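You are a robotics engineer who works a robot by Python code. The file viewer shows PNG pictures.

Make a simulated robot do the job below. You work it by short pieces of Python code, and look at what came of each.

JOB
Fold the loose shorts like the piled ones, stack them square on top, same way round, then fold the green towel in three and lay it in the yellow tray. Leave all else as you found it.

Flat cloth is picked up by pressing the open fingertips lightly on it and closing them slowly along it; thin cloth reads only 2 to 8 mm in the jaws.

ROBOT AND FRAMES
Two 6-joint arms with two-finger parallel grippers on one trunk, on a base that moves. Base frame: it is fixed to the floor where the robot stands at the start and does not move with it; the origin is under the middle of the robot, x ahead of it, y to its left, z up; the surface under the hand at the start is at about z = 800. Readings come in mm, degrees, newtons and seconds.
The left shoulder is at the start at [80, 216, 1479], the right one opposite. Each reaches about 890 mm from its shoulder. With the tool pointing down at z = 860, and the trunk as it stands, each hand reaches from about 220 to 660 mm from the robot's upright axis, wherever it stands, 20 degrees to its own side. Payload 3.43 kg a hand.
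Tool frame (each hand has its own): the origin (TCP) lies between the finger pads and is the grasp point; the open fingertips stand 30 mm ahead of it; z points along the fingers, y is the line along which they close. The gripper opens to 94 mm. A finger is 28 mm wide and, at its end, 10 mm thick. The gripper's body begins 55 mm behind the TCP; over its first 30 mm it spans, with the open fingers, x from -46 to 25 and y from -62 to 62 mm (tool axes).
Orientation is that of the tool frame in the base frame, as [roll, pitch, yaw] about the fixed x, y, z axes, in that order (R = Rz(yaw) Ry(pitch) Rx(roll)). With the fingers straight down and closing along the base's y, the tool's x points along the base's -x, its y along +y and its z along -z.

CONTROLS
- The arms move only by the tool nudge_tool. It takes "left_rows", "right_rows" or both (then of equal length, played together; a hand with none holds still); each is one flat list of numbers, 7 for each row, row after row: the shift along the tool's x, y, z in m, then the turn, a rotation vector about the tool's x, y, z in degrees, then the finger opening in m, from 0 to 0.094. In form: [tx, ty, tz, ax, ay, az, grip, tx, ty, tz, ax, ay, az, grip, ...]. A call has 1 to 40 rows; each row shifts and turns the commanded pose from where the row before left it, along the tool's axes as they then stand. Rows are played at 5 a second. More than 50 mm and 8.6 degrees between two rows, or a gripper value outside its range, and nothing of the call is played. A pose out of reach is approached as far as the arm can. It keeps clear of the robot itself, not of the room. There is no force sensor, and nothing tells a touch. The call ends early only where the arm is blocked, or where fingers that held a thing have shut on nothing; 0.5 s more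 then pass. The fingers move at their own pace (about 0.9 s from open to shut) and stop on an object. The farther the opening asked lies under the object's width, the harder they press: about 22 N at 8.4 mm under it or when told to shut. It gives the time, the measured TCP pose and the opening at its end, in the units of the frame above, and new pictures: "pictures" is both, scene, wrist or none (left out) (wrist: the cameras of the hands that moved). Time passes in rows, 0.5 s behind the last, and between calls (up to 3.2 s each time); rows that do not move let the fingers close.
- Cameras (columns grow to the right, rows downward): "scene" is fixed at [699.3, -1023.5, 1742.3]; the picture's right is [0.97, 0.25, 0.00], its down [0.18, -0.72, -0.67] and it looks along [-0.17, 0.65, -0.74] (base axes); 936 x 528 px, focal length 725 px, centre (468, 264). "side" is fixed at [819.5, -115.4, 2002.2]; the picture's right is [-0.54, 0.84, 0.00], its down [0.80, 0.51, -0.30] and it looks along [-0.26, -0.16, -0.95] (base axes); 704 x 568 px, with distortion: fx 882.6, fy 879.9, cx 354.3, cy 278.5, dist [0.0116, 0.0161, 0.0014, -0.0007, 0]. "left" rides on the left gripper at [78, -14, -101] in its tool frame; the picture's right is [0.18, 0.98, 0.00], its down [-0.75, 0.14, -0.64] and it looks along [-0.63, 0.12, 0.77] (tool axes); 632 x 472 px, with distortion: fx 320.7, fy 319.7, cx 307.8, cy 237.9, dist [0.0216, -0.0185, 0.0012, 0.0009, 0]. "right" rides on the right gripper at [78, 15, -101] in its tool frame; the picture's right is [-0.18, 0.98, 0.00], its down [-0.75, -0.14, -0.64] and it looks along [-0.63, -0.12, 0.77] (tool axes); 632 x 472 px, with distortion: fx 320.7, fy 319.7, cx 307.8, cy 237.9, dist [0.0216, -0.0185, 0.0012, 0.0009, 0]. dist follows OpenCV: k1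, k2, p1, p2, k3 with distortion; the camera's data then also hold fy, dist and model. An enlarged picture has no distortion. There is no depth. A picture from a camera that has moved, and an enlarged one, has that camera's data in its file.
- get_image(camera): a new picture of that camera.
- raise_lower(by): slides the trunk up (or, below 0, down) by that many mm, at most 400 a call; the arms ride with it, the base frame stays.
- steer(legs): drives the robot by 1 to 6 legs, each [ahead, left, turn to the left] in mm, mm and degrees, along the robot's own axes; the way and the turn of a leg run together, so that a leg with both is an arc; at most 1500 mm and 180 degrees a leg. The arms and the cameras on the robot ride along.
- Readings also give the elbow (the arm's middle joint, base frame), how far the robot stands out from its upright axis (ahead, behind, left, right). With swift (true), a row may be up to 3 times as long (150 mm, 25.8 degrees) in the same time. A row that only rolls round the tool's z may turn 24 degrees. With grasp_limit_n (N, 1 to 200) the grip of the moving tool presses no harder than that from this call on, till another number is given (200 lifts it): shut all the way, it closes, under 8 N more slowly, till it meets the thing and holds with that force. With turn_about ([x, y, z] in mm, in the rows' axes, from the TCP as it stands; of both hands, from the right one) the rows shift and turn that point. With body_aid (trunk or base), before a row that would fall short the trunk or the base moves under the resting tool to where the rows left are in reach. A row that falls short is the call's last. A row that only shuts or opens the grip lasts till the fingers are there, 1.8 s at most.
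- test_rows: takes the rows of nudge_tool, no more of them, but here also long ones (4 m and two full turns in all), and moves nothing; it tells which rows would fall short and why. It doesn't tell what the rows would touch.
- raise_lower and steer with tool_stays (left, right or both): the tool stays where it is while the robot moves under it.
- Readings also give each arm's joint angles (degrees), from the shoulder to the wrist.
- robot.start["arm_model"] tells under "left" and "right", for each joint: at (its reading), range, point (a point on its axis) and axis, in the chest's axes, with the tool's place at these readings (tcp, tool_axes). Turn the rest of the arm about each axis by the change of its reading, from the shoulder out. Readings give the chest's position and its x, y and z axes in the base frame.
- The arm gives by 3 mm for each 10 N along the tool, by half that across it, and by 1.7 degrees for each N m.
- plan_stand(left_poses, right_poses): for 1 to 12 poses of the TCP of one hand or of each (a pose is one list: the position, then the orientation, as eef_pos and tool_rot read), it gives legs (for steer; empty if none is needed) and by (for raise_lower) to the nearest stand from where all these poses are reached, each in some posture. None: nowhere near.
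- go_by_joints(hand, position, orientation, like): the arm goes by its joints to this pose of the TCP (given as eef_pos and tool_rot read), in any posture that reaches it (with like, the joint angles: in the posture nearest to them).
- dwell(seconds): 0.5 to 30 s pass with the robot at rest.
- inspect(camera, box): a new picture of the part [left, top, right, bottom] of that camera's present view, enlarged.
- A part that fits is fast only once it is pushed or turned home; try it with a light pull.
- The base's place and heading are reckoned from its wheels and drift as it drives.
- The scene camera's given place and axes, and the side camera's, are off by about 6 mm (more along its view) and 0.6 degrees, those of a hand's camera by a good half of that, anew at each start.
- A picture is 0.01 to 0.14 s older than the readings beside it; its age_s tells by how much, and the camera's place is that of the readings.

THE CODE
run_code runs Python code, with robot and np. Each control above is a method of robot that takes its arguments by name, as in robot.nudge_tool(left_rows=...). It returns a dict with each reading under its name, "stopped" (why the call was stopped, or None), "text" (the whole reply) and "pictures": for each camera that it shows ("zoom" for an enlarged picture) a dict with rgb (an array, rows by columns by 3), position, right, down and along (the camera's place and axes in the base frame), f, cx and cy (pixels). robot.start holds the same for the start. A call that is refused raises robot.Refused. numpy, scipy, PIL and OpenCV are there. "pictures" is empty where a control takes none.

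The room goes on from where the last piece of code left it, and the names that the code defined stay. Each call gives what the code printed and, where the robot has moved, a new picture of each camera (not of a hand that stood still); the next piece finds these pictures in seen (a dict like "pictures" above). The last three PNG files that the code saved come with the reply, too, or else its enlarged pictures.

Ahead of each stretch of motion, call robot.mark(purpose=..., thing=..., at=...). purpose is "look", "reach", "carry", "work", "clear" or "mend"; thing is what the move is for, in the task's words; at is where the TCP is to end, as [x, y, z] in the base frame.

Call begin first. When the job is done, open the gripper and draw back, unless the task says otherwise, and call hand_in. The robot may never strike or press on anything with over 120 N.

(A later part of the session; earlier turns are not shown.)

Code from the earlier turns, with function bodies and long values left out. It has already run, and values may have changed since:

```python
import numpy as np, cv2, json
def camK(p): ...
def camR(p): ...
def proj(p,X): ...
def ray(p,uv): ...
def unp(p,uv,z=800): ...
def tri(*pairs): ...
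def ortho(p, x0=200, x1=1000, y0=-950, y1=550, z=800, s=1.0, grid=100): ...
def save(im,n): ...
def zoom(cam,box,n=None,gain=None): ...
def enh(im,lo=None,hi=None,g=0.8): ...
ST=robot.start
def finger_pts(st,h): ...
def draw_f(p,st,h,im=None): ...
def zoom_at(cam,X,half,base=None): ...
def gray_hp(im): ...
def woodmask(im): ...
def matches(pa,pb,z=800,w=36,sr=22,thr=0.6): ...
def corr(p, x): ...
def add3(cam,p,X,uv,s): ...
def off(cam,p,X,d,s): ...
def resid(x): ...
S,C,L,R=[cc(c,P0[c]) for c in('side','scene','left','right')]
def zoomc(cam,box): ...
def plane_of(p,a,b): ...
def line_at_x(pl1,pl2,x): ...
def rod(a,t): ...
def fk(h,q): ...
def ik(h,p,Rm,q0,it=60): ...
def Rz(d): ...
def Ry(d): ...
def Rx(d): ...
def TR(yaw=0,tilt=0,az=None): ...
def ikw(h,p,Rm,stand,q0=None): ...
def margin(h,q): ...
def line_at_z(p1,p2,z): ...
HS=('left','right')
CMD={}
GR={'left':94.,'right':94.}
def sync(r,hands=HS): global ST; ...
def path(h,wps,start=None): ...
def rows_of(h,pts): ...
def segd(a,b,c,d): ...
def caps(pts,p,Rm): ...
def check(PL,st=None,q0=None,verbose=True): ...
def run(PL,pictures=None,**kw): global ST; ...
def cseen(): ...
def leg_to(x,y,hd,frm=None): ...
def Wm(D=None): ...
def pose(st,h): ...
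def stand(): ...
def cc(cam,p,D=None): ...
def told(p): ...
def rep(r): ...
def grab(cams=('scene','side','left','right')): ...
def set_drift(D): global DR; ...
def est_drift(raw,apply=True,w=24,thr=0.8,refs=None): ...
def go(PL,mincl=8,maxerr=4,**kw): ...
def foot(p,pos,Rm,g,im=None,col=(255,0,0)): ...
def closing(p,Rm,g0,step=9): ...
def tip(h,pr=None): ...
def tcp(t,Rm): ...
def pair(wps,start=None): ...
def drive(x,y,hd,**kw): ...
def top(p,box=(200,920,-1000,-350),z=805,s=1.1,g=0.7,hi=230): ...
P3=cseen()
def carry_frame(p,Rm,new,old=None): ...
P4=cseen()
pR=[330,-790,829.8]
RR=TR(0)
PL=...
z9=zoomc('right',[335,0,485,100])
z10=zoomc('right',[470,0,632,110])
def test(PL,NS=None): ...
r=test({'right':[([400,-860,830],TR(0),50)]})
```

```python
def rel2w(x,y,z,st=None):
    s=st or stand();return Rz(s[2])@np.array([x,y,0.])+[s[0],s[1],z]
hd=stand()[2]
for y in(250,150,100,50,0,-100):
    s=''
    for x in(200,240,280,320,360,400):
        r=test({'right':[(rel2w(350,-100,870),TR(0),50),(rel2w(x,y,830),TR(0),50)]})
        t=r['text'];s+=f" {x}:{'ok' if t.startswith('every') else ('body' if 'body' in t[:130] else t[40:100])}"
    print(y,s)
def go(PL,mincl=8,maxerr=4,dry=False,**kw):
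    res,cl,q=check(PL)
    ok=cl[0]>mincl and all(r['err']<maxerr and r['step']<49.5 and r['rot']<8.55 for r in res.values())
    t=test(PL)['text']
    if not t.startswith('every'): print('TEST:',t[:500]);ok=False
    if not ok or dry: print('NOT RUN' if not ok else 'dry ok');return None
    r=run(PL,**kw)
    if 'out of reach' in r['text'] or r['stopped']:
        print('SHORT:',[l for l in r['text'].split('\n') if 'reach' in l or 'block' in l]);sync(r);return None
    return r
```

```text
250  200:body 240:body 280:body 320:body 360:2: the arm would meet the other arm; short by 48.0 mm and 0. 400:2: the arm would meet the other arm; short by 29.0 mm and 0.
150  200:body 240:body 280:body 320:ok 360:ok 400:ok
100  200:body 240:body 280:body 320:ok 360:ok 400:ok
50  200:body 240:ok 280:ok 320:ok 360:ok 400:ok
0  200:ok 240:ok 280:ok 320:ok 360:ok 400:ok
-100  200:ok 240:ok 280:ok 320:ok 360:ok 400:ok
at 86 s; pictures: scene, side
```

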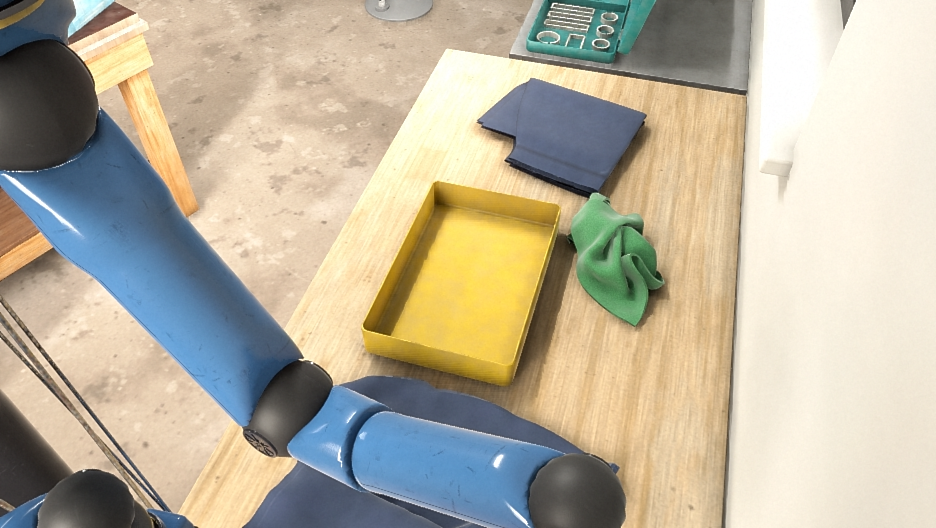

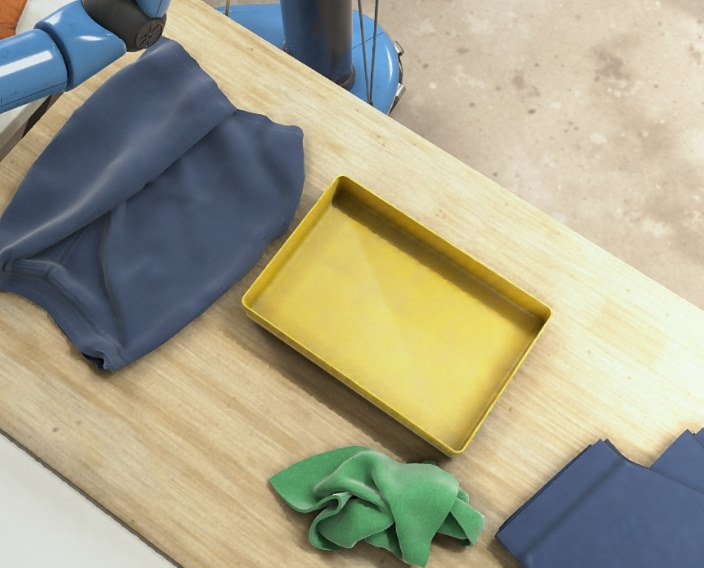

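```python
drive(58,-720,-25)
r=robot.raise_lower(by=-50);sync(r);rep(r)
est_drift(grab(HS),w=16,refs=(S,C,P3['left'],P3['right'],P4['left']))
zz=zoomc('right',[150,0,500,220]);im=enh(zz['rgb'],0,230,0.8);foot(zz,[330,-792,830],TR(0),52,im);save(im,'a.png')
```

```text
t 87.8 stopped None stand [  59.  -720.1  -24.9 1399.1]
  left [ 736.8 -696.8  992.2] [177.9, 7.2, 139.9] gap 83.0 q [10.4, 27.9, 0.0, 86.8, 1.3, -107.4, -25.3] err [0. 0. 0.]
  right [ 326.9 -758.1  921.6] [177.6, 7.0, -179.9] gap 58.1 q [-59.9, -3.9, 0.0, 116.9, -2.1, -105.9, 34.5] err [0. 0. 0.]
t 89.0 stopped None stand [  59.  -721.1  -24.9 1349.2]
  left [ 737.2 -697.9  942.8] [177.9, 7.2, 139.9] gap 83.0 q [10.4, 28.0, 0.0, 86.8, 1.3, -107.4, -25.3] err [0. 0. 0.]
  right [ 327.4 -758.9  872.4] [177.5, 7.0, -179.9] gap 58.1 q [-59.9, -3.8, 0.0, 116.9, -2.1, -106.0, 34.4] err [0. 0. 0.]
matches 56 centre [ 842. -656.] shift [-0.39  0.5   0.02] median resid 0.18 {'right': array([0.8, 0.1]), 'left': array([-0.4,  0.5])}
DR [ 2.14 -8.45 -0.39]
at 89 s; pictures: scene, right, left, side, a.png
```

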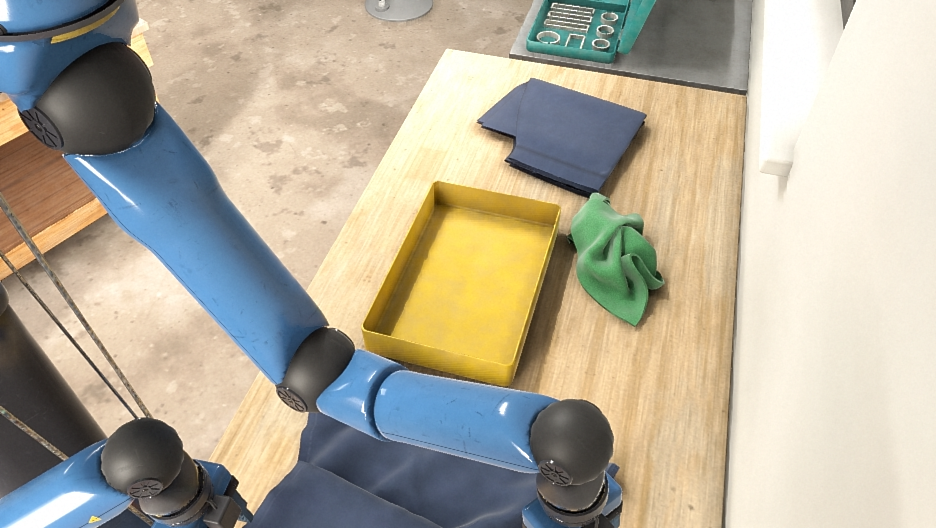

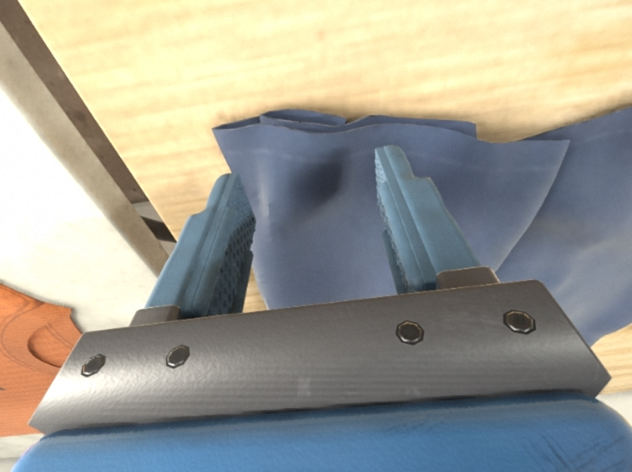

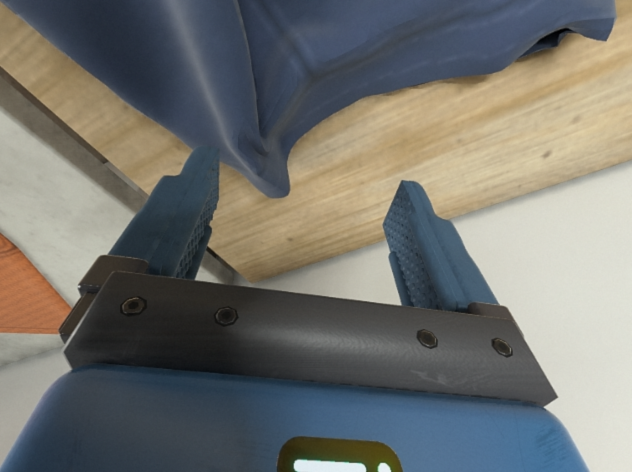

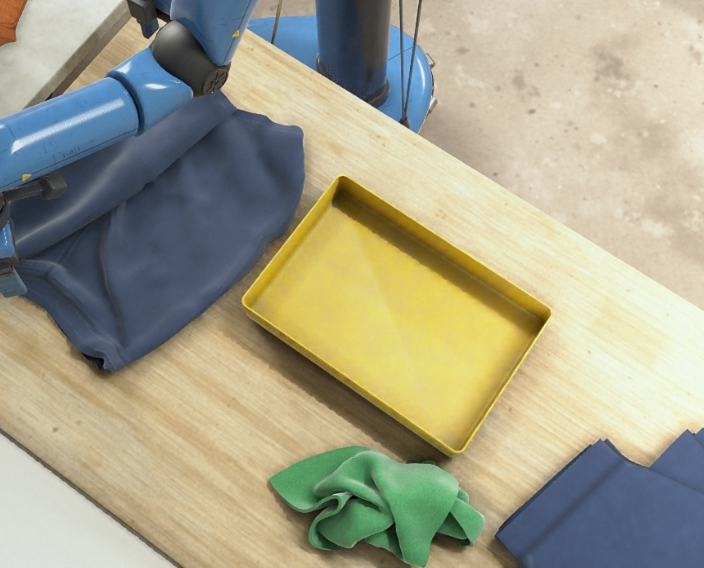

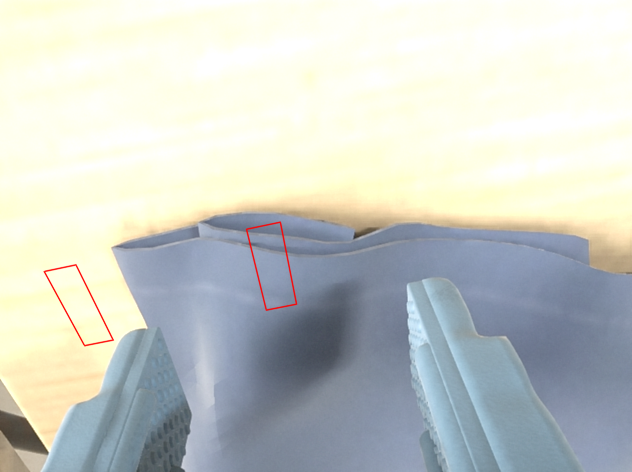

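```python
pR=[331,-798,829.8];RR=TR(0)
PL={'left':path('left',[(12,[760,-770,925],TR(0,3,-20),64)]),'right':path('right',[(5,[331,-797,855],RR,42),(9,pR,None,None)])+closing(pR,RR,42,7)}
go(PL);
zz=zoomc('right',[220,110,420,270]);save(enh(zz['rgb'],0,200,0.8),'a.png')
```

```text
left {'err': 0.2, 'mar': 7.8, 'low': 992.4, 'dq': 5.8, 'step': 9.7, 'rot': 5.0, 'at': 8.0, 'ext': 67.0} [3.0, 38.0, 0.0, 67.0, -0.0, -102.0, 21.0]
right {'err': 0.1, 'mar': 4.8, 'low': 930.4, 'dq': 2.1, 'step': 12.0, 'rot': 2.2, 'at': 6.0, 'ext': 109.5} [-53.0, -4.0, 0.0, 109.0, 0.0, -106.0, 28.0]
arm-arm clearance 78 at row 0
t 98.1 stopped None stand [  58.3 -720.6  -24.9 1349.3]
  left [ 759.9 -769.5  924.4] [-179.1, 2.9, -179.5] gap 63.9 q [3.5, 37.6, 0.0, 67.1, -0.3, -101.6, 21.5] err [-0.1  0.5 -0.6]
  right [ 331.4 -796.4  833.8] [179.7, 0.1, -179.5] gap 5.1 q [-52.6, -3.8, 0.0, 110.1, 0.3, -106.0, 27.7] err [0.4 1.6 4. ]
at 98 s; pictures: scene, right, left, side, a.png
```

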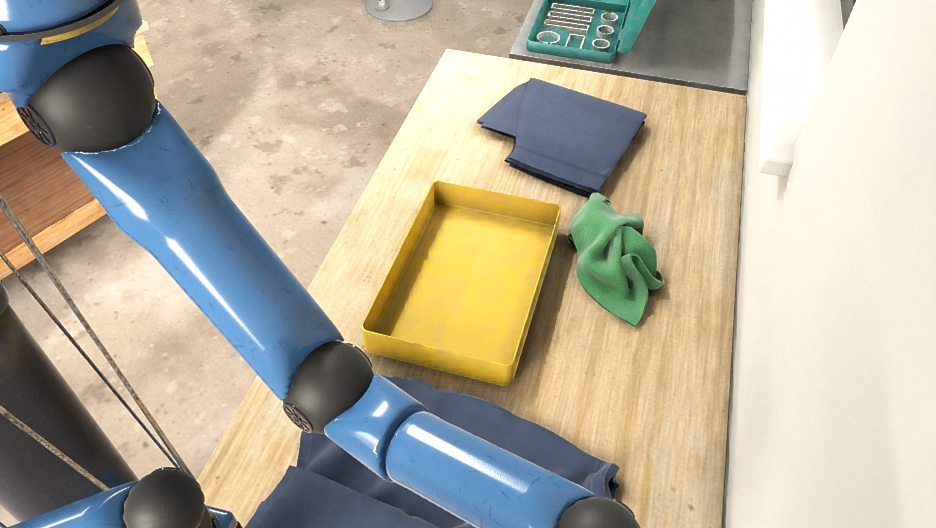

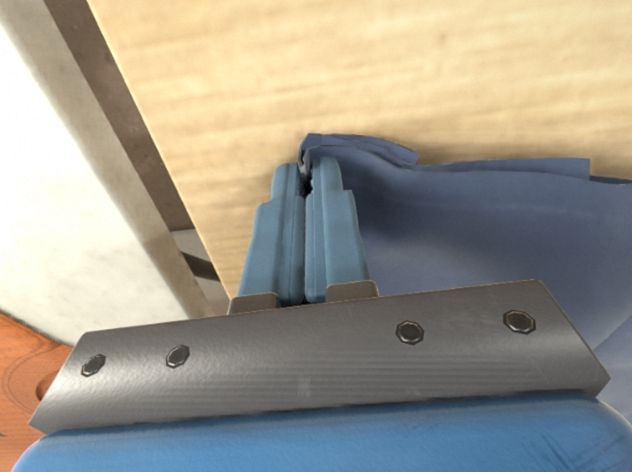

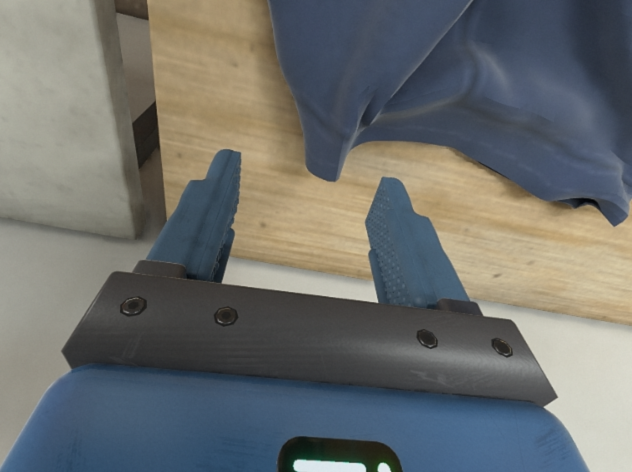

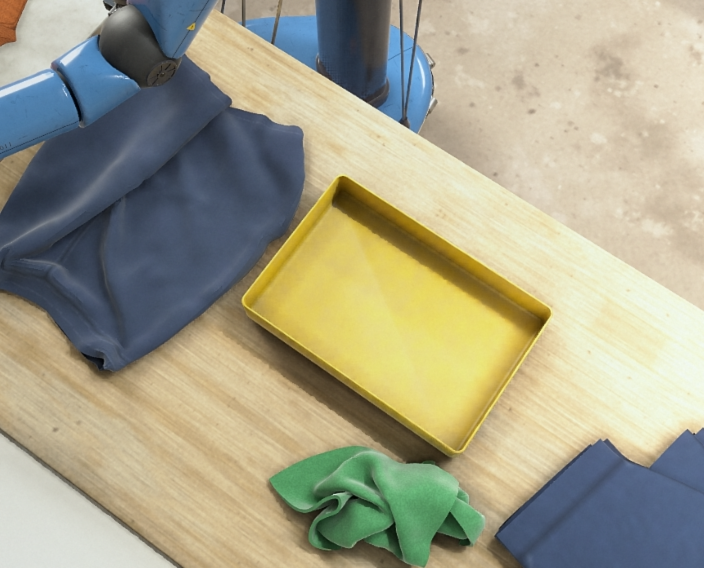

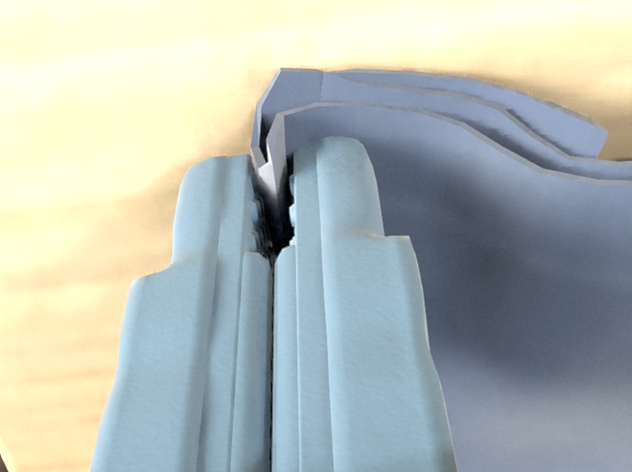

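```python
PL={'right':path('right',[(4,[331,-812,865],TR(0,5,70),0),(15,[338,-985,915],TR(0,28,65),0)])}
robot.mark(purpose='work',thing='loose shorts: pull the pleat out',at=told([338,-985,915]))
go(PL);
zz=zoomc('left',[200,0,480,240]);save(enh(zz['rgb'],0,200,0.8),'a.png')
```

```text
left {'err': 0.0, 'mar': 13.4, 'low': 1030.6, 'dq': 0.0, 'step': 0.0, 'rot': 0.0, 'at': 0.0, 'ext': 66.8} [3.0, 38.0, 0.0, 67.0, -0.0, -102.0, 21.0]
right {'err': 0.0, 'mar': 1.3, 'low': 930.2, 'dq': 6.6, 'step': 22.9, 'rot': 2.8, 'at': 14.0, 'ext': 110.4} [1.0, -8.0, 0.0, 125.0, 31.0, -114.0, -12.0]
arm-arm clearance 95 at row 0
t 102.0 stopped None stand [  59.1 -721.2  -24.9 1349.2]
  left [ 760.3 -769.9  924. ] [-179.1, 2.9, -179.5] gap 63.9 q [3.5, 37.6, 0.0, 67.1, -0.3, -101.6, 21.5] err [ 0.3  0.1 -1. ]
  right [ 338.  -984.4  914.4] [154.4, 11.2, 177.9] gap 2.7 q [0.2, -8.3, 0.0, 125.1, 30.6, -113.8, -11.8] err [-0.   0.6 -0.6]
at 102 s; pictures: scene, right, side, a.png
```

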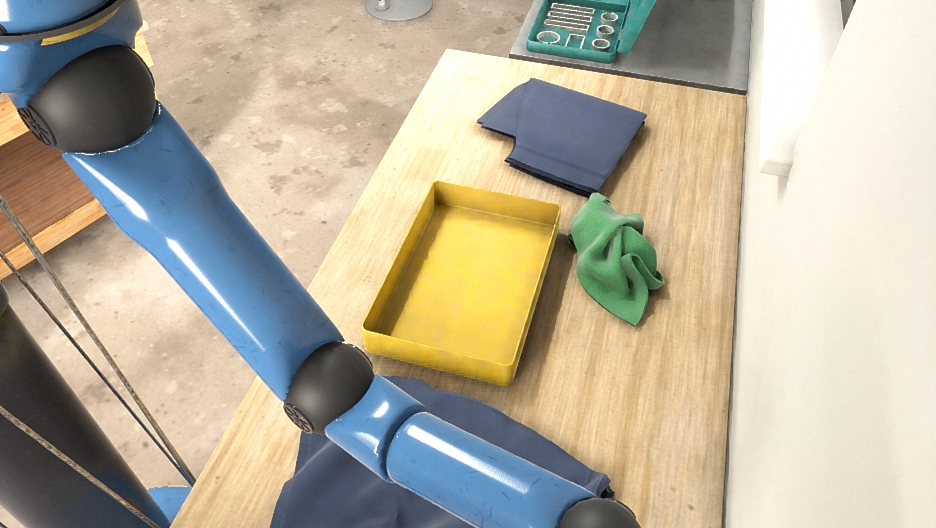

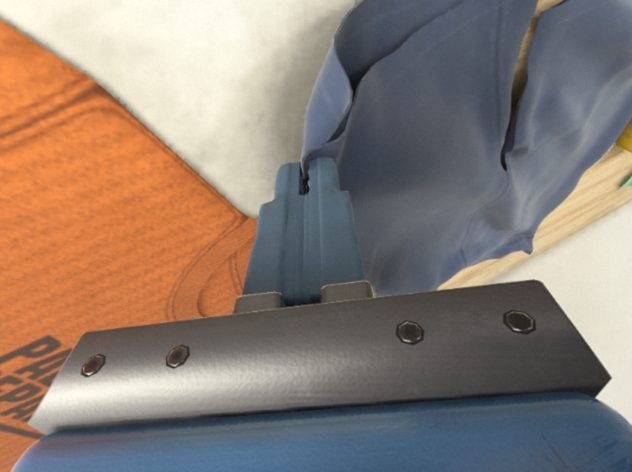

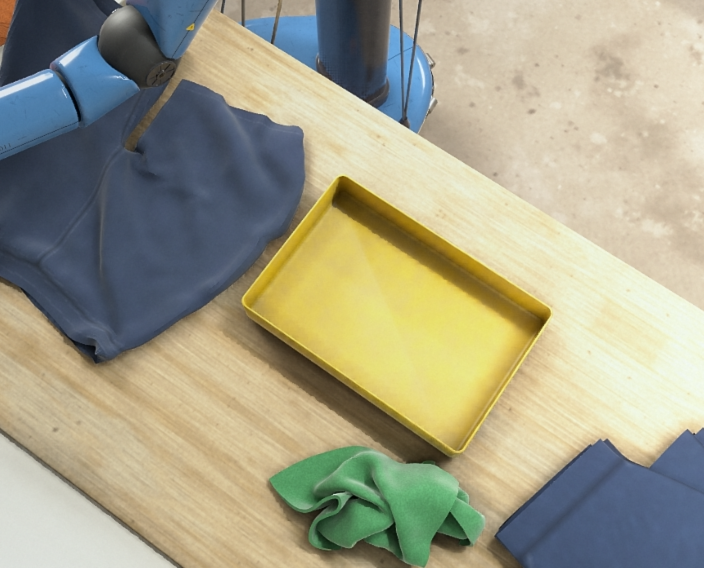

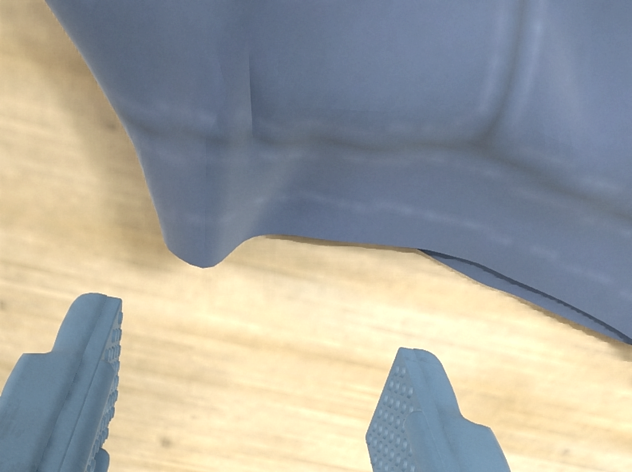

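```python
rw=grab();P5={c:cc(c,p) for c,p in rw.items()}
z1=zoomc('side',[0,20,320,380]);zl5=zoomc('left',[160,0,632,260])
save(np.hstack([top(z1,(250,850,-950,-400),s=1.3,hi=180),top(zl5,(250,850,-950,-400),s=1.3,hi=200)]),'a.png')
zz=zoomc('right',[250,60,400,210]);z2=zoomc('right',[380,170,560,310]);save(np.hstack([enh(zz['rgb'],0,200,0.8),enh(z2['rgb'],0,200,0.8)]),'b.png')
```

```text
at 105 s; pictures: a.png, b.png
```

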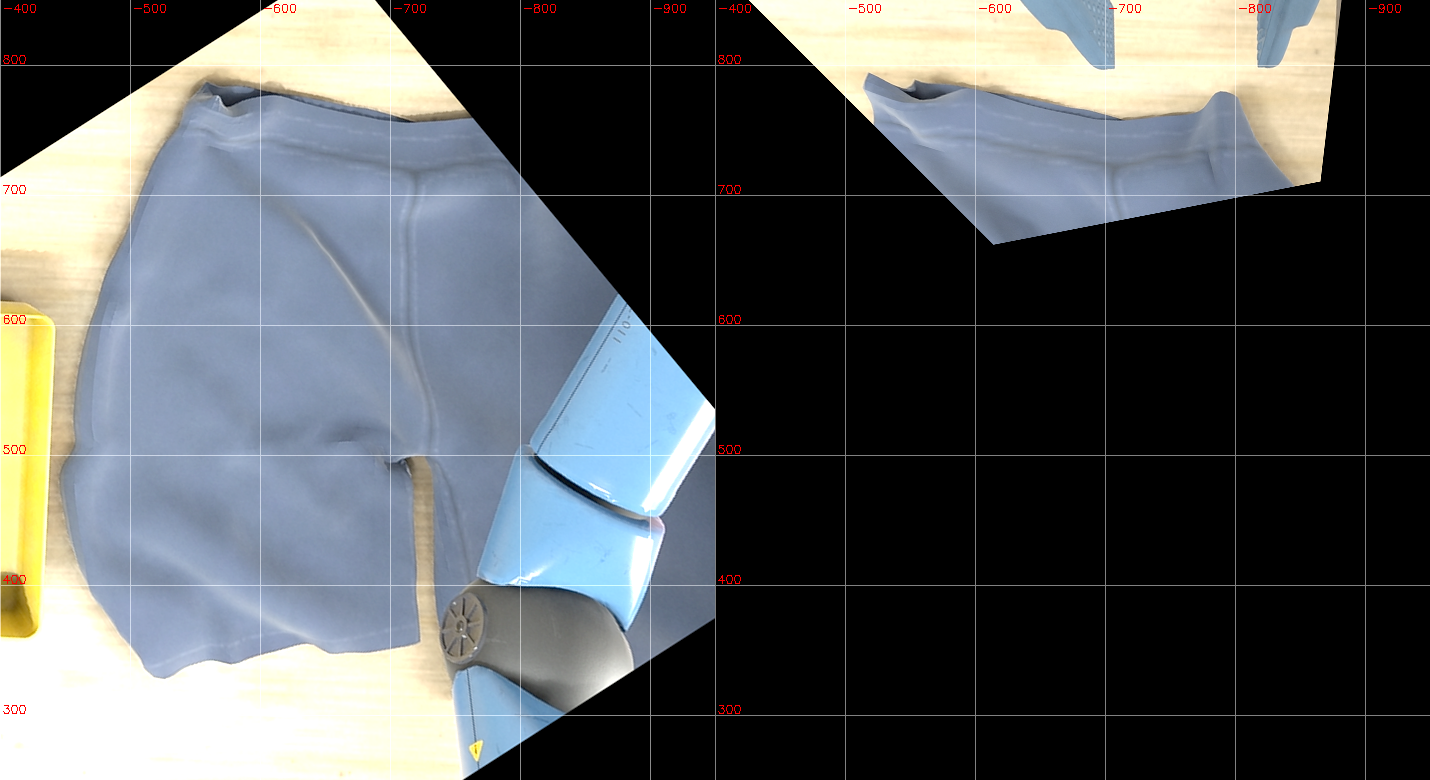

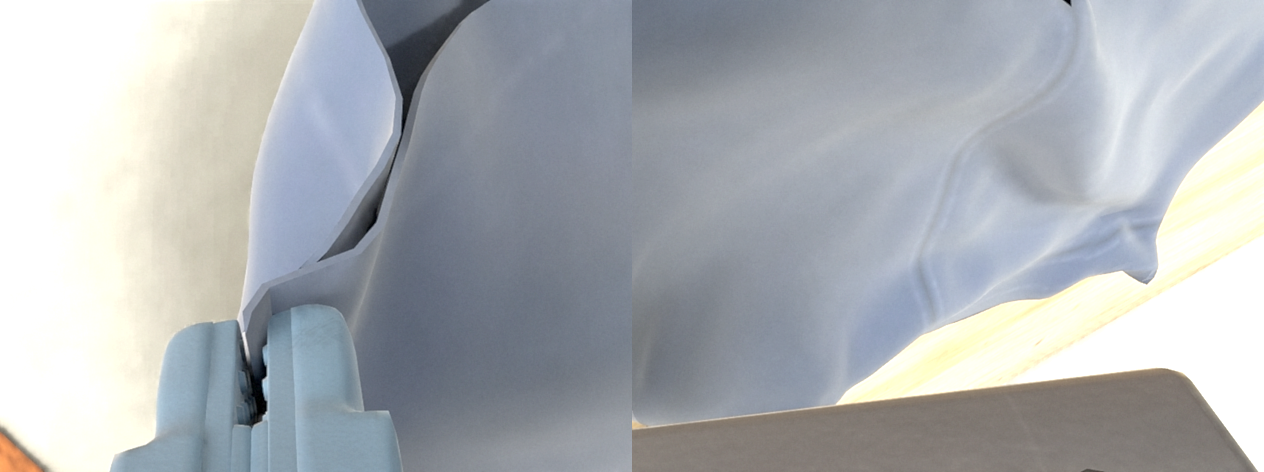

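```python
print(unp(zl5,proj(zl5,[779,-790,805])[0],830))
pL=[750,-789,842];RL=TR(0)
PL={'left':path('left',[(4,[751,-789,885],RL,58),(8,pL,None,None)])+closing(pL,RL,58,11)}
robot.mark(purpose='reach',thing='loose shorts, rolled waist corner',at=told(pL))
if go(PL):
    robot.mark(purpose='work',thing='loose shorts: free the waist corner',at=told([745,-790,945]))
    if ST['left_finger_gap']>2: go({'left':path('left',[(9,[745,-785,945],TR(0,15,-70),0)])})
zz=zoomc('left',[120,0,480,280]);save(enh(zz['rgb'],0,200,0.8),'a.png')
zz=zoomc('right',[330,170,560,310]);save(enh(zz['rgb'],0,200,0.8),'b.png')
```

```text
[ 767.17799878 -789.35664668  830.        ]
left {'err': 0.1, 'mar': 13.7, 'low': 1030.5, 'dq': 3.3, 'step': 15.0, 'rot': 1.0, 'at': 0.0, 'ext': 48.8} [1.0, 40.0, 0.0, 49.0, -0.0, -88.0, 24.0]
right {'err': 0.0, 'mar': 1.3, 'low': 930.5, 'dq': 0.0, 'step': 0.0, 'rot': 0.0, 'at': 0.0, 'ext': 125.2} [0.0, -8.0, 0.0, 125.0, 31.0, -114.0, -12.0]
arm-arm clearance 262 at row 4
t 114.2 stopped None stand [  58.8 -721.2  -24.9 1349.2]
  left [ 749.9 -788.7  840.8] [180.0, 0.0, -179.5] gap 7.5 q [1.4, 39.5, 0.0, 48.7, 0.0, -88.1, 23.6] err [-0.1  0.3 -1.2]
  right [ 337.8 -984.4  914.4] [154.4, 11.2, 177.9] gap 2.7 q [0.2, -8.3, 0.0, 125.1, 30.7, -113.8, -11.8] err [-0.2  0.6 -0.6]
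left {'err': 0.3, 'mar': 13.7, 'low': 1008.0, 'dq': 5.1, 'step': 17.1, 'rot': 2.5, 'at': 7.0, 'ext': 50.2} [6.0, 32.0, 0.0, 79.0, 12.0, -101.0, 23.0]
right {'err': 0.0, 'mar': 1.3, 'low': 930.5, 'dq': 0.0, 'step': 0.0, 'rot': 0.0, 'at': 0.0, 'ext': 125.1} [0.0, -8.0, 0.0, 125.0, 31.0, -114.0, -12.0]
arm-arm clearance 263 at row 0
t 116.3 stopped None stand [  58.9 -721.2  -24.9 1349.2]
  left [ 744.5 -784.9  944.1] [-166.1, 5.0, -178.9] gap 7.1 q [5.6, 32.3, 0.0, 78.8, 11.6, -101.4, 22.7] err [-0.5  0.1 -0.9]
  right [ 337.8 -984.5  914.4] [154.4, 11.2, 177.9] gap 2.7 q [0.2, -8.3, 0.0, 125.1, 30.7, -113.8, -11.8] err [-0.2  0.5 -0.6]
at 117 s; pictures: scene, left, side, a.png, b.png
```

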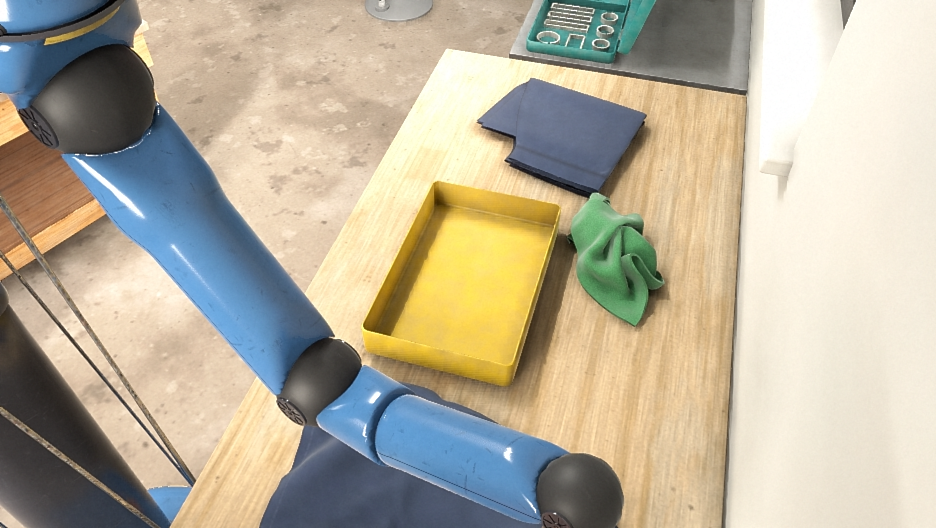

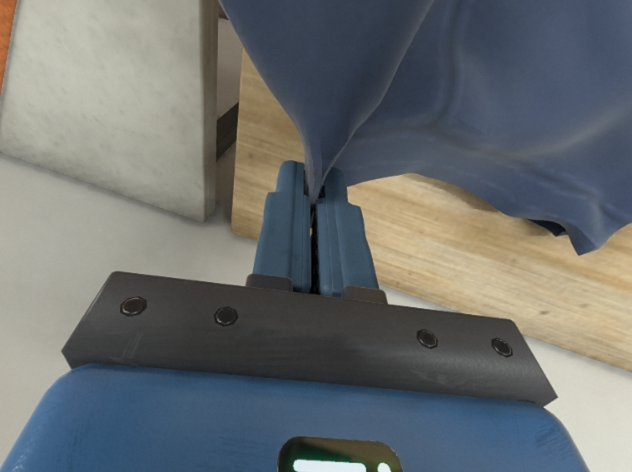

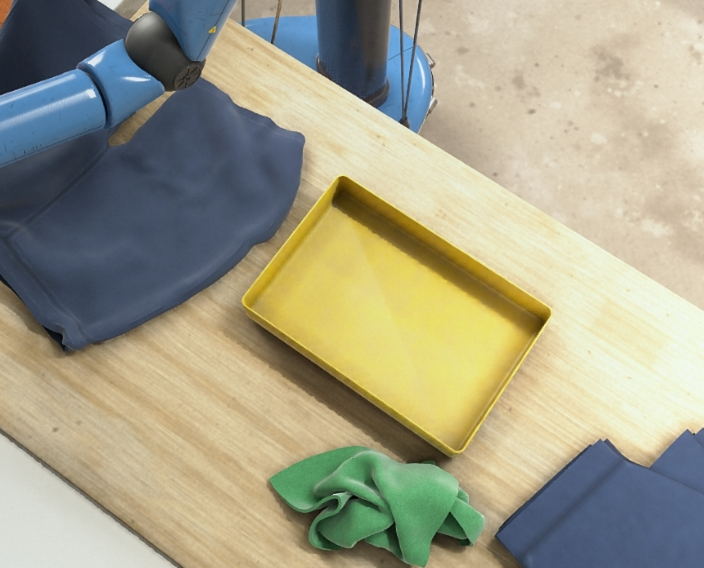

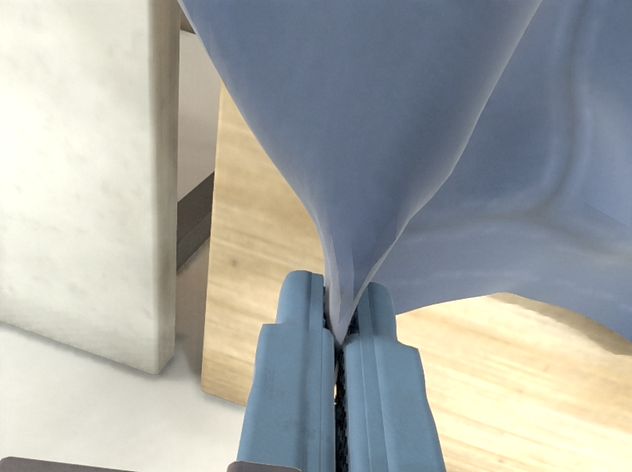

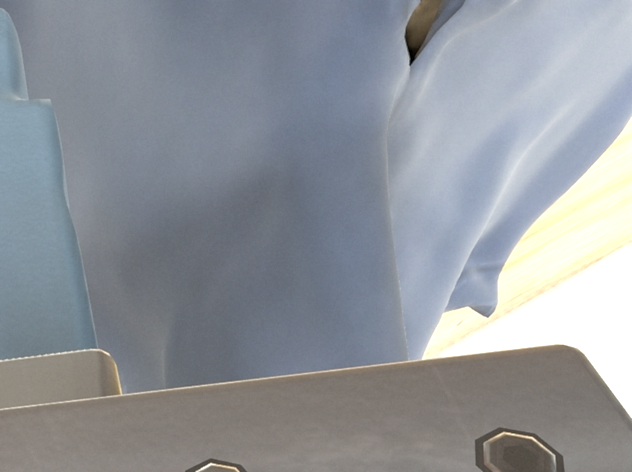

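```python
R1=TR(0,35,-90);R2=TR(0,40,-90)
PL={'left':path('left',[(6,tcp([752,-745,888],R1),R1,0),(11,tcp([752,-715,824],R2),R2,0),(12,None,None,16),(14,None,None,30),(20,tcp([745,-660,905],R1),R1,50),(26,[742,-740,960],TR(0,5,-45),60)]),
    'right':path('right',[(9,[342,-925,915],TR(0,24,60),0)])}
go(PL);
zz=zoomc('left',[80,0,560,280]);save(enh(zz['rgb'],0,200,0.8),'a.png')
```

```text
left {'err': 0.2, 'mar': 5.1, 'low': 994.4, 'dq': 8.0, 'step': 24.2, 'rot': 7.4, 'at': 0.0, 'ext': 57.4} [7.0, 33.0, 0.0, 81.0, 2.0, -110.0, 19.0]
right {'err': 0.2, 'mar': 1.5, 'low': 930.5, 'dq': 2.5, 'step': 10.0, 'rot': 0.8, 'at': 2.0, 'ext': 125.3} [-15.0, -11.0, 0.0, 129.0, 24.0, -108.0, -1.0]
arm-arm clearance 216 at row 25
t 122.5 stopped None stand [  59.1 -721.   -24.9 1349.2]
  left [ 742.2 -739.3  958.6] [-176.5, 3.5, -179.5] gap 60.2 q [6.6, 33.2, 0.0, 81.0, 2.4, -109.8, 19.2] err [ 0.2  0.7 -1.4]
  right [ 341.3 -923.8  914.3] [159.1, 11.8, 178.3] gap 2.7 q [-15.0, -11.4, 0.0, 129.2, 23.4, -107.5, -0.8] err [-0.7  1.2 -0.7]
at 123 s; pictures: scene, right, left, side, a.png
```

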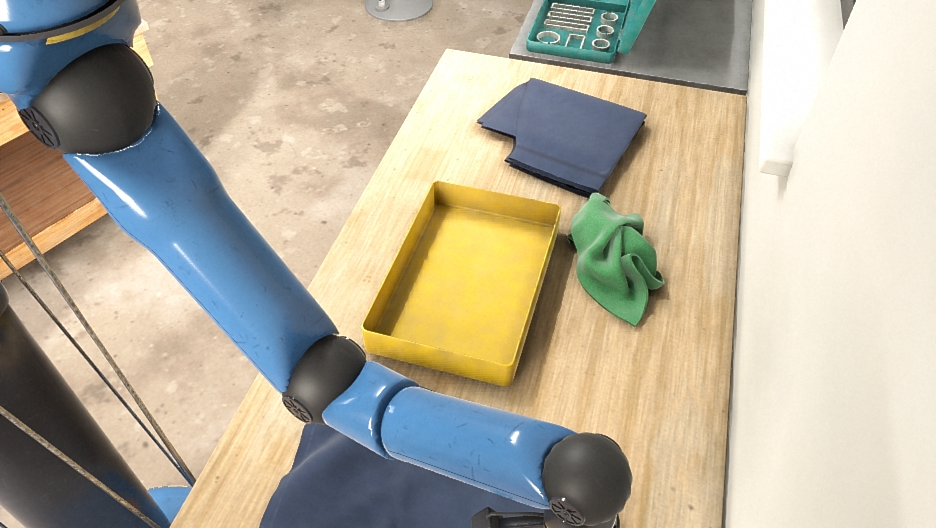

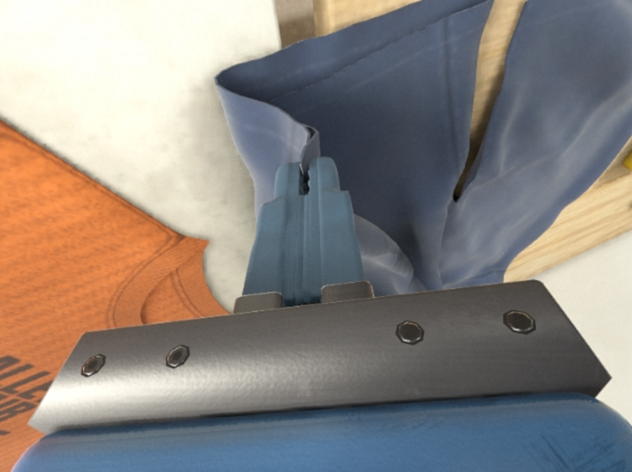

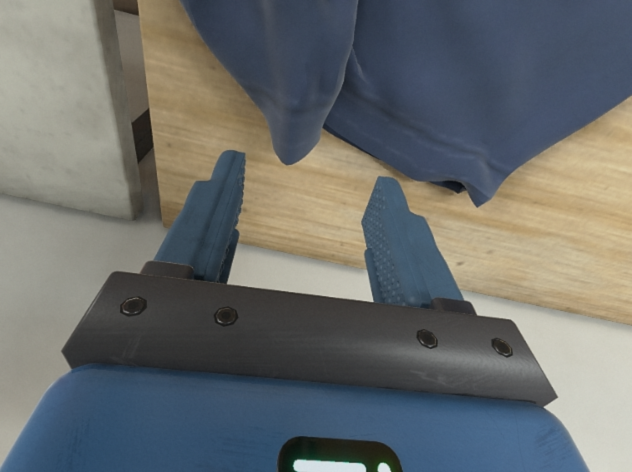

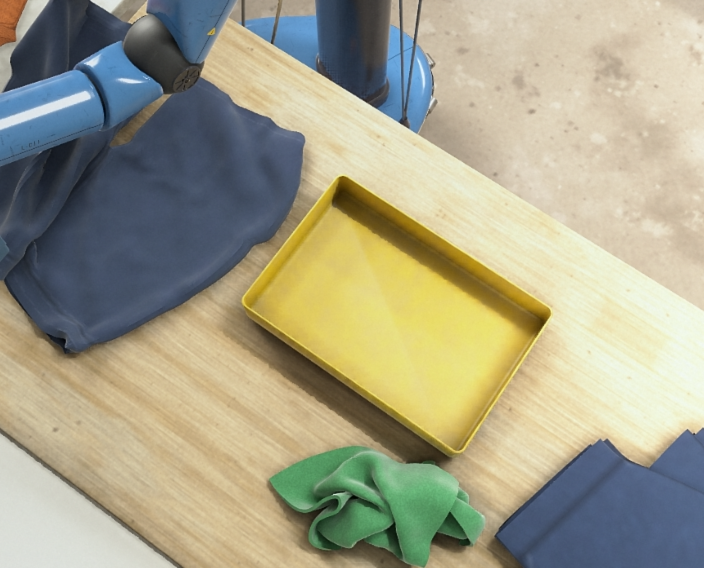

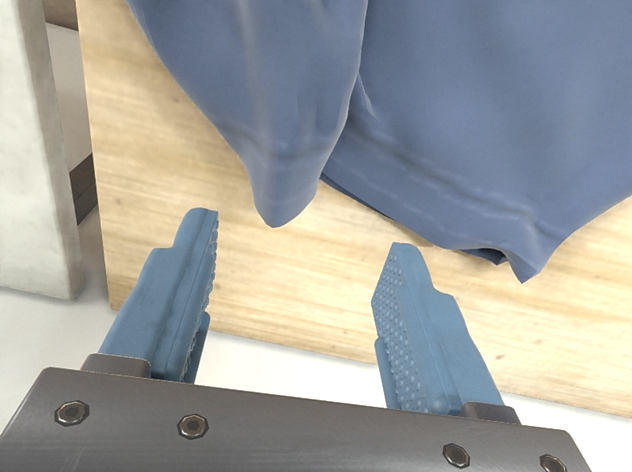

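```python
PL={'left':path('left',[(8,[600,-600,965],TR(0,12,10),60),(18,[372,-510,905],TR(0,6,30),56)])}
robot.mark(purpose='reach',thing='loose shorts, tucked left hem corner',at=told([355,-520,830]))
go(PL)
zz=zoomc('left',[100,0,500,240]);save(enh(zz['rgb'],0,220,0.8),'a.png')
z1=zoomc('side',[0,20,320,380]);save(top(z1,(250,850,-950,-400),s=1.3,hi=180),'b.png')
zz=zoomc('side',[0,210,120,360]);save(enh(zz['rgb'],0,170,0.8),'c.png')
```

```text
left {'err': 33.1, 'mar': 0.0, 'low': 930.1, 'dq': 7.0, 'step': 33.7, 'rot': 1.7, 'at': 9.0, 'ext': 82.8} [41.0, -34.0, 0.0, 145.0, -1.0, -105.0, -17.0]
right {'err': 0.0, 'mar': 7.2, 'low': 931.7, 'dq': 0.0, 'step': 0.0, 'rot': 0.0, 'at': 0.0, 'ext': 129.0} [-15.0, -11.0, 0.0, 129.0, 24.0, -108.0, -1.0]
arm-arm clearance 216 at row 0
TEST: left hand would fall short: row 5, 6, 7, 9, 10, 12 (row 5: joint 5 at its end (1 is at the shoulder); short by 22.0 mm and 1.0 degrees; no clear posture reaches the last pose from here; it does with the base -71.0 mm ahead and 71.0 to the left; it does with the tool turned by [30.0, 0.0, 3.0] degrees about the base axes; with body_aid the robot looks for a place from which the rows are in reach)
NOT RUN
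at 123 s; pictures: scene, side, a.png, b.png, c.png
```

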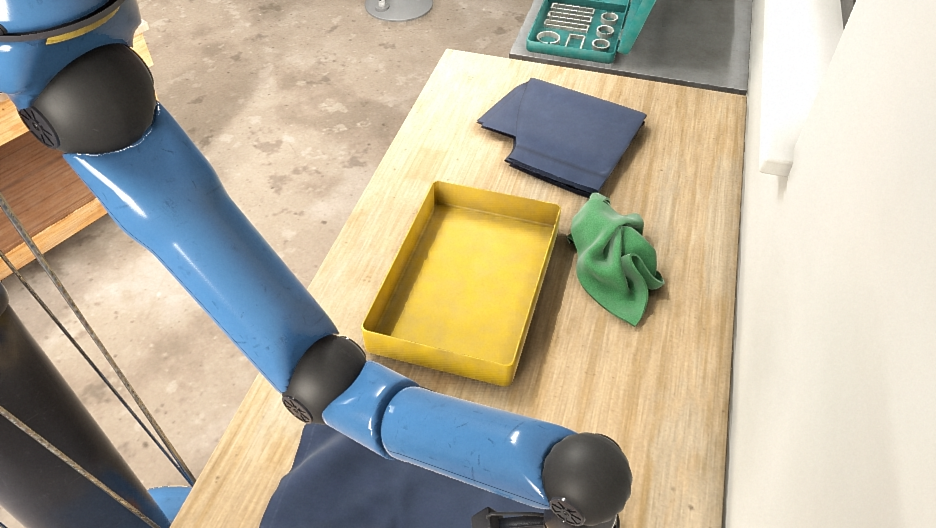

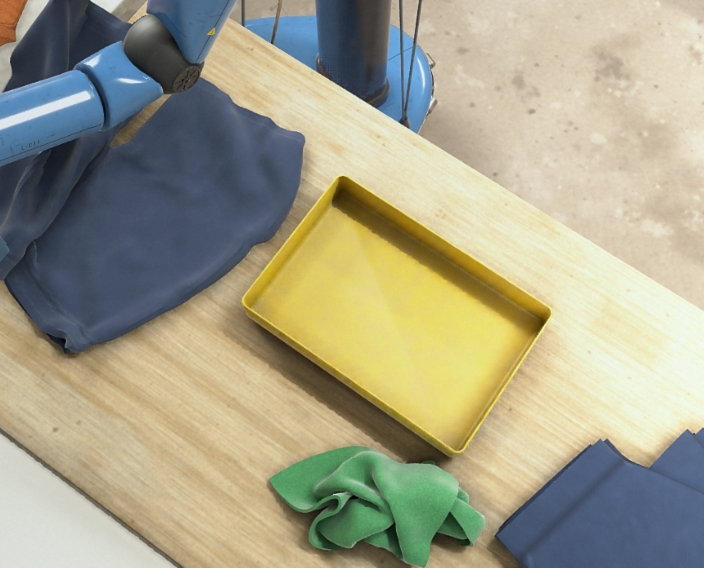

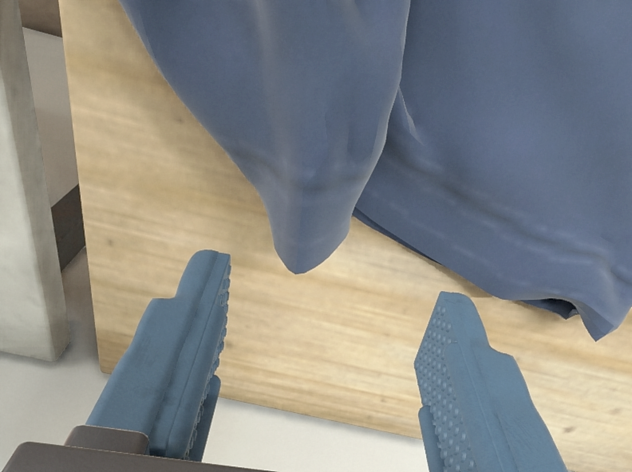

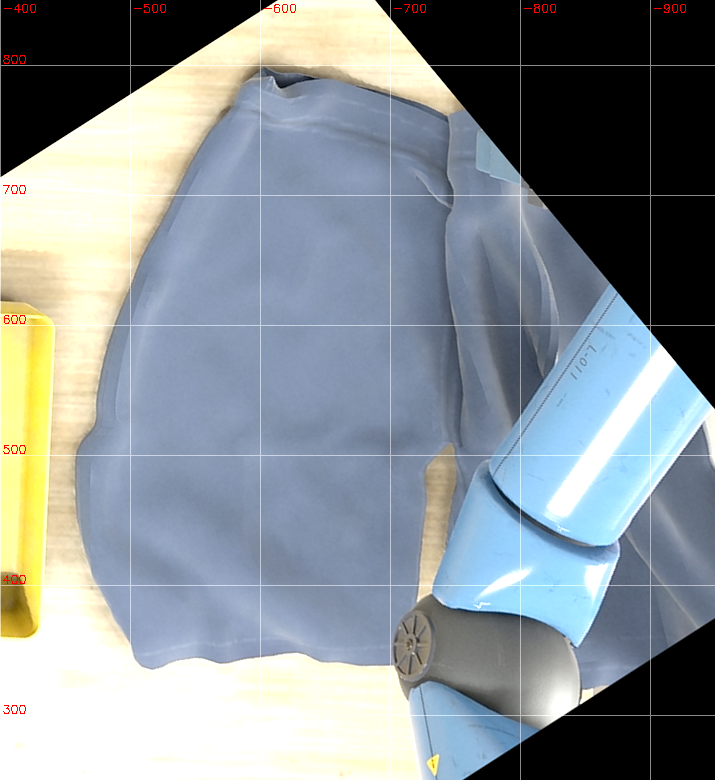

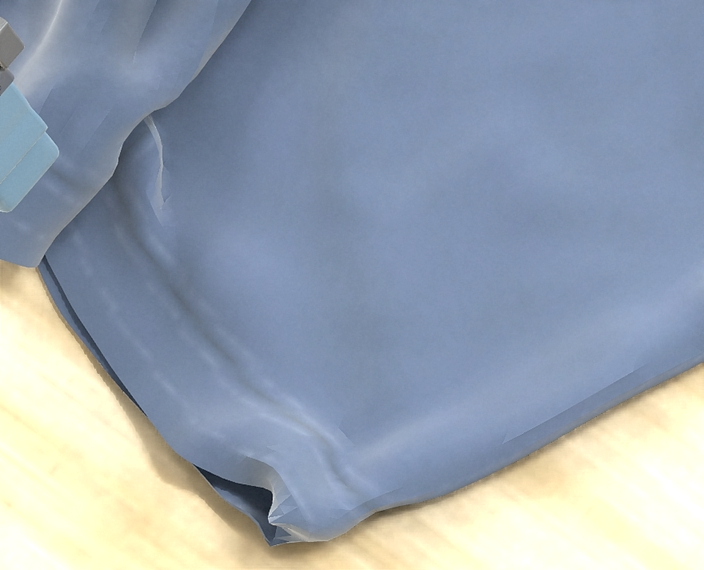

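```python
Rr=CMD['right'][1];pr=CMD['right'][0]
for NS in[(15,-700,-14,1349),(0,-690,-14,1349),(0,-660,-18,1349),(-10,-700,-10,1349)]:
    print(NS)
    for nm,p,Rm in[('hem',[355,-515,830],TR(0)),('lift',[355,-530,920],TR(0,12,0)),('Z',[360,-610,845],TR(0,15,90)),('tip',[350,-430,830],TR(0)),('ridge',[745,-745,850],TR(0,18,0))]:
        res,cl,q=check({'left':[(p,Rm,50)],'right':[(pr,Rr,0)]},NS,verbose=False)
        t=test({'left':[(np.array(p)+[60,0,30],TR(0,15,0),50),(np.array(p,float),Rm,50)],'right':[(pr,Rr,0)]},NS)['text']
        print('  ',nm,round(res['left']['err']),round(res['left']['mar']),round(res['right']['mar']),round(cl[0]),t[:110])
```

```text
(15, -700, -14, 1349)
   hem 0 12 5 299 every row is in reach
   lift 0 3 5 272 left hand would fall short: row 1 (row 1: joint 5 at its end (1 is at the shoulder); short by 188.0 mm and 10.
   Z 0 0 5 172 every row is in reach
   tip 0 12 5 262 left hand would fall short: row 1, 2 (row 1: the arm would meet the robot's body; short by 18.0 mm and 1.0 deg
   ridge 0 41 5 225 left hand would fall short: row 1 (row 1: the arm is stretched; short by 29.0 mm and 2.0 degrees; another post
(0, -690, -14, 1349)
   hem 0 11 5 299 every row is in reach
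   lift 0 5 5 272 left hand would fall short: row 1 (row 1: joint 5 at its end (1 is at the shoulder); short by 155.0 mm and 9.0
   Z 0 0 5 172 every row is in reach
   tip 0 11 5 275 left hand would fall short: row 2 (row 2: the arm would meet the robot's body; short by 68.0 mm and 15.0 degre
   ridge 0 28 5 234 left hand would fall short: row 1, 2 (row 1: the arm is stretched; short by 50.0 mm and 3.0 degrees; another p
(0, -660, -18, 1349)
   hem 0 12 3 299 every row is in reach
   lift 0 4 3 272 left hand would fall short: row 1 (row 1: joint 5 at its end (1 is at the shoulder); short by 172.0 mm and 8.0
   Z 8 0 3 172 every row is in reach
   tip 0 12 3 275 left hand would fall short: row 1, 2 (row 1: the arm would meet the robot's body; short by 15.0 mm and 1.0 deg
   ridge 0 31 3 240 left hand would fall short: row 1, 2 (row 1: the arm is stretched; short by 43.0 mm and 3.0 degrees; another p
(-10, -700, -10, 1349)
   hem 0 10 5 299 every row is in reach
   lift 0 7 5 272 every row is in reach
   Z 0 0 5 172 every row is in reach
   tip 0 10 5 288 every row is in reach
   ridge 21 29 5 229 left hand would fall short: row 1, 2 (row 1: the arm is stretched; short by 78.0 mm and 5.0 degrees; the last
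at 123 s; pictures: scene, side
```

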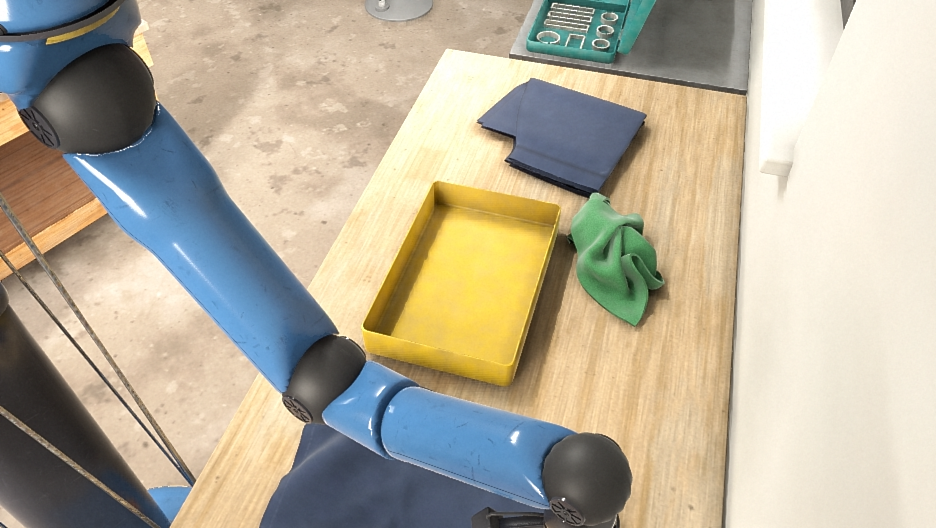

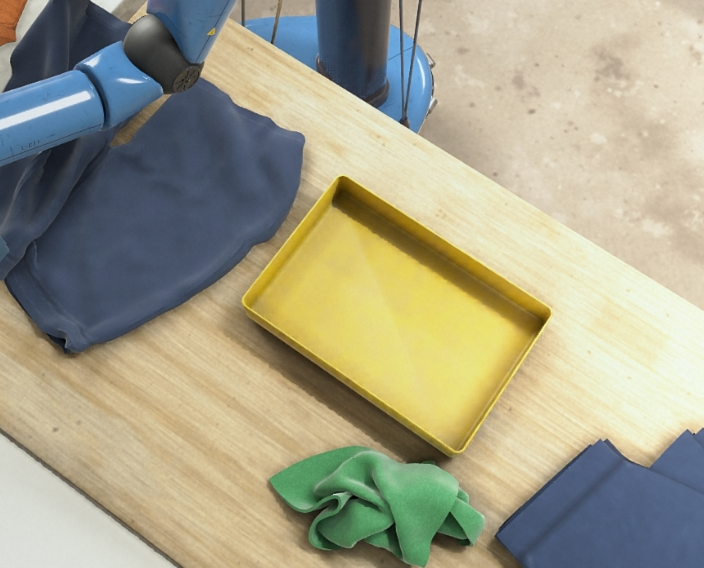

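```python
NS=(-25,-680,-2,1349)
res,cl,q=check({'left':[([355,-515,830],TR(0),50)],'right':[(pr,Rr,0)]},NS)
if res['right']['mar']>2:
    drive(*NS[:3],tool_stays='right')
    PL={'left':path('left',[(5,[500,-470,935],TR(0,14,0),58),(12,[385,-505,890],TR(0,4,0),56)])}
    go(PL)
    est_drift(grab(HS),w=16)
    zz=zoomc('left',[100,0,500,240]);save(enh(zz['rgb'],0,220,0.8),'a.png')
```

```text
left {'err': 0.0, 'mar': 9.4, 'low': 930.4, 'dq': 0.0, 'step': 0.0, 'rot': 0.0, 'at': 0.0, 'ext': 114.4} [-7.0, -9.0, 0.0, 114.0, -0.0, -106.0, 9.0]
right {'err': 0.0, 'mar': 3.0, 'low': 930.9, 'dq': 0.0, 'step': 0.0, 'rot': 0.0, 'at': 0.0, 'ext': 127.9} [19.0, -10.0, 0.0, 128.0, 26.0, -112.0, -10.0]
arm-arm clearance 299 at row 0
t 126.6 stopped None stand [ -24.8 -680.6   -2.  1349.2]
  left [ 611.6 -430.7  959. ] [-176.5, 3.5, -156.5] gap 60.2 q [6.6, 33.3, 0.0, 81.0, 2.4, -109.8, 19.2] err [0. 0. 0.]
  right [ 342.  -924.4  913.8] [158.8, 11.7, 178.3] gap 2.7 q [19.3, -10.1, 0.0, 127.9, 25.7, -111.8, -10.4] err [0. 0. 0.]
left {'err': 0.0, 'mar': 2.3, 'low': 930.2, 'dq': 8.3, 'step': 31.6, 'rot': 6.9, 'at': 11.0, 'ext': 84.0} [-5.0, -4.0, 0.0, 121.0, -1.0, -113.0, 7.0]
right {'err': 0.0, 'mar': 3.2, 'low': 931.1, 'dq': 0.0, 'step': 0.0, 'rot': 0.0, 'at': 0.0, 'ext': 127.8} [19.0, -10.0, 0.0, 128.0, 26.0, -112.0, -10.0]
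arm-arm clearance 302 at row 11
t 129.4 stopped None stand [ -25.  -680.1   -2.  1349.2]
  left [ 384.3 -504.5  889.7] [-180.0, 4.2, -179.7] gap 57.1 q [-5.0, -4.4, 0.0, 121.1, -0.6, -112.5, 6.6] err [-0.7  0.5 -0.3]
  right [ 341.9 -924.1  914. ] [158.8, 11.7, 178.3] gap 2.7 q [19.3, -10.1, 0.0, 127.9, 25.8, -111.8, -10.4] err [-0.1  0.3  0.2]
too few matches 0
at 129 s; pictures: scene, left, side, a.png
```

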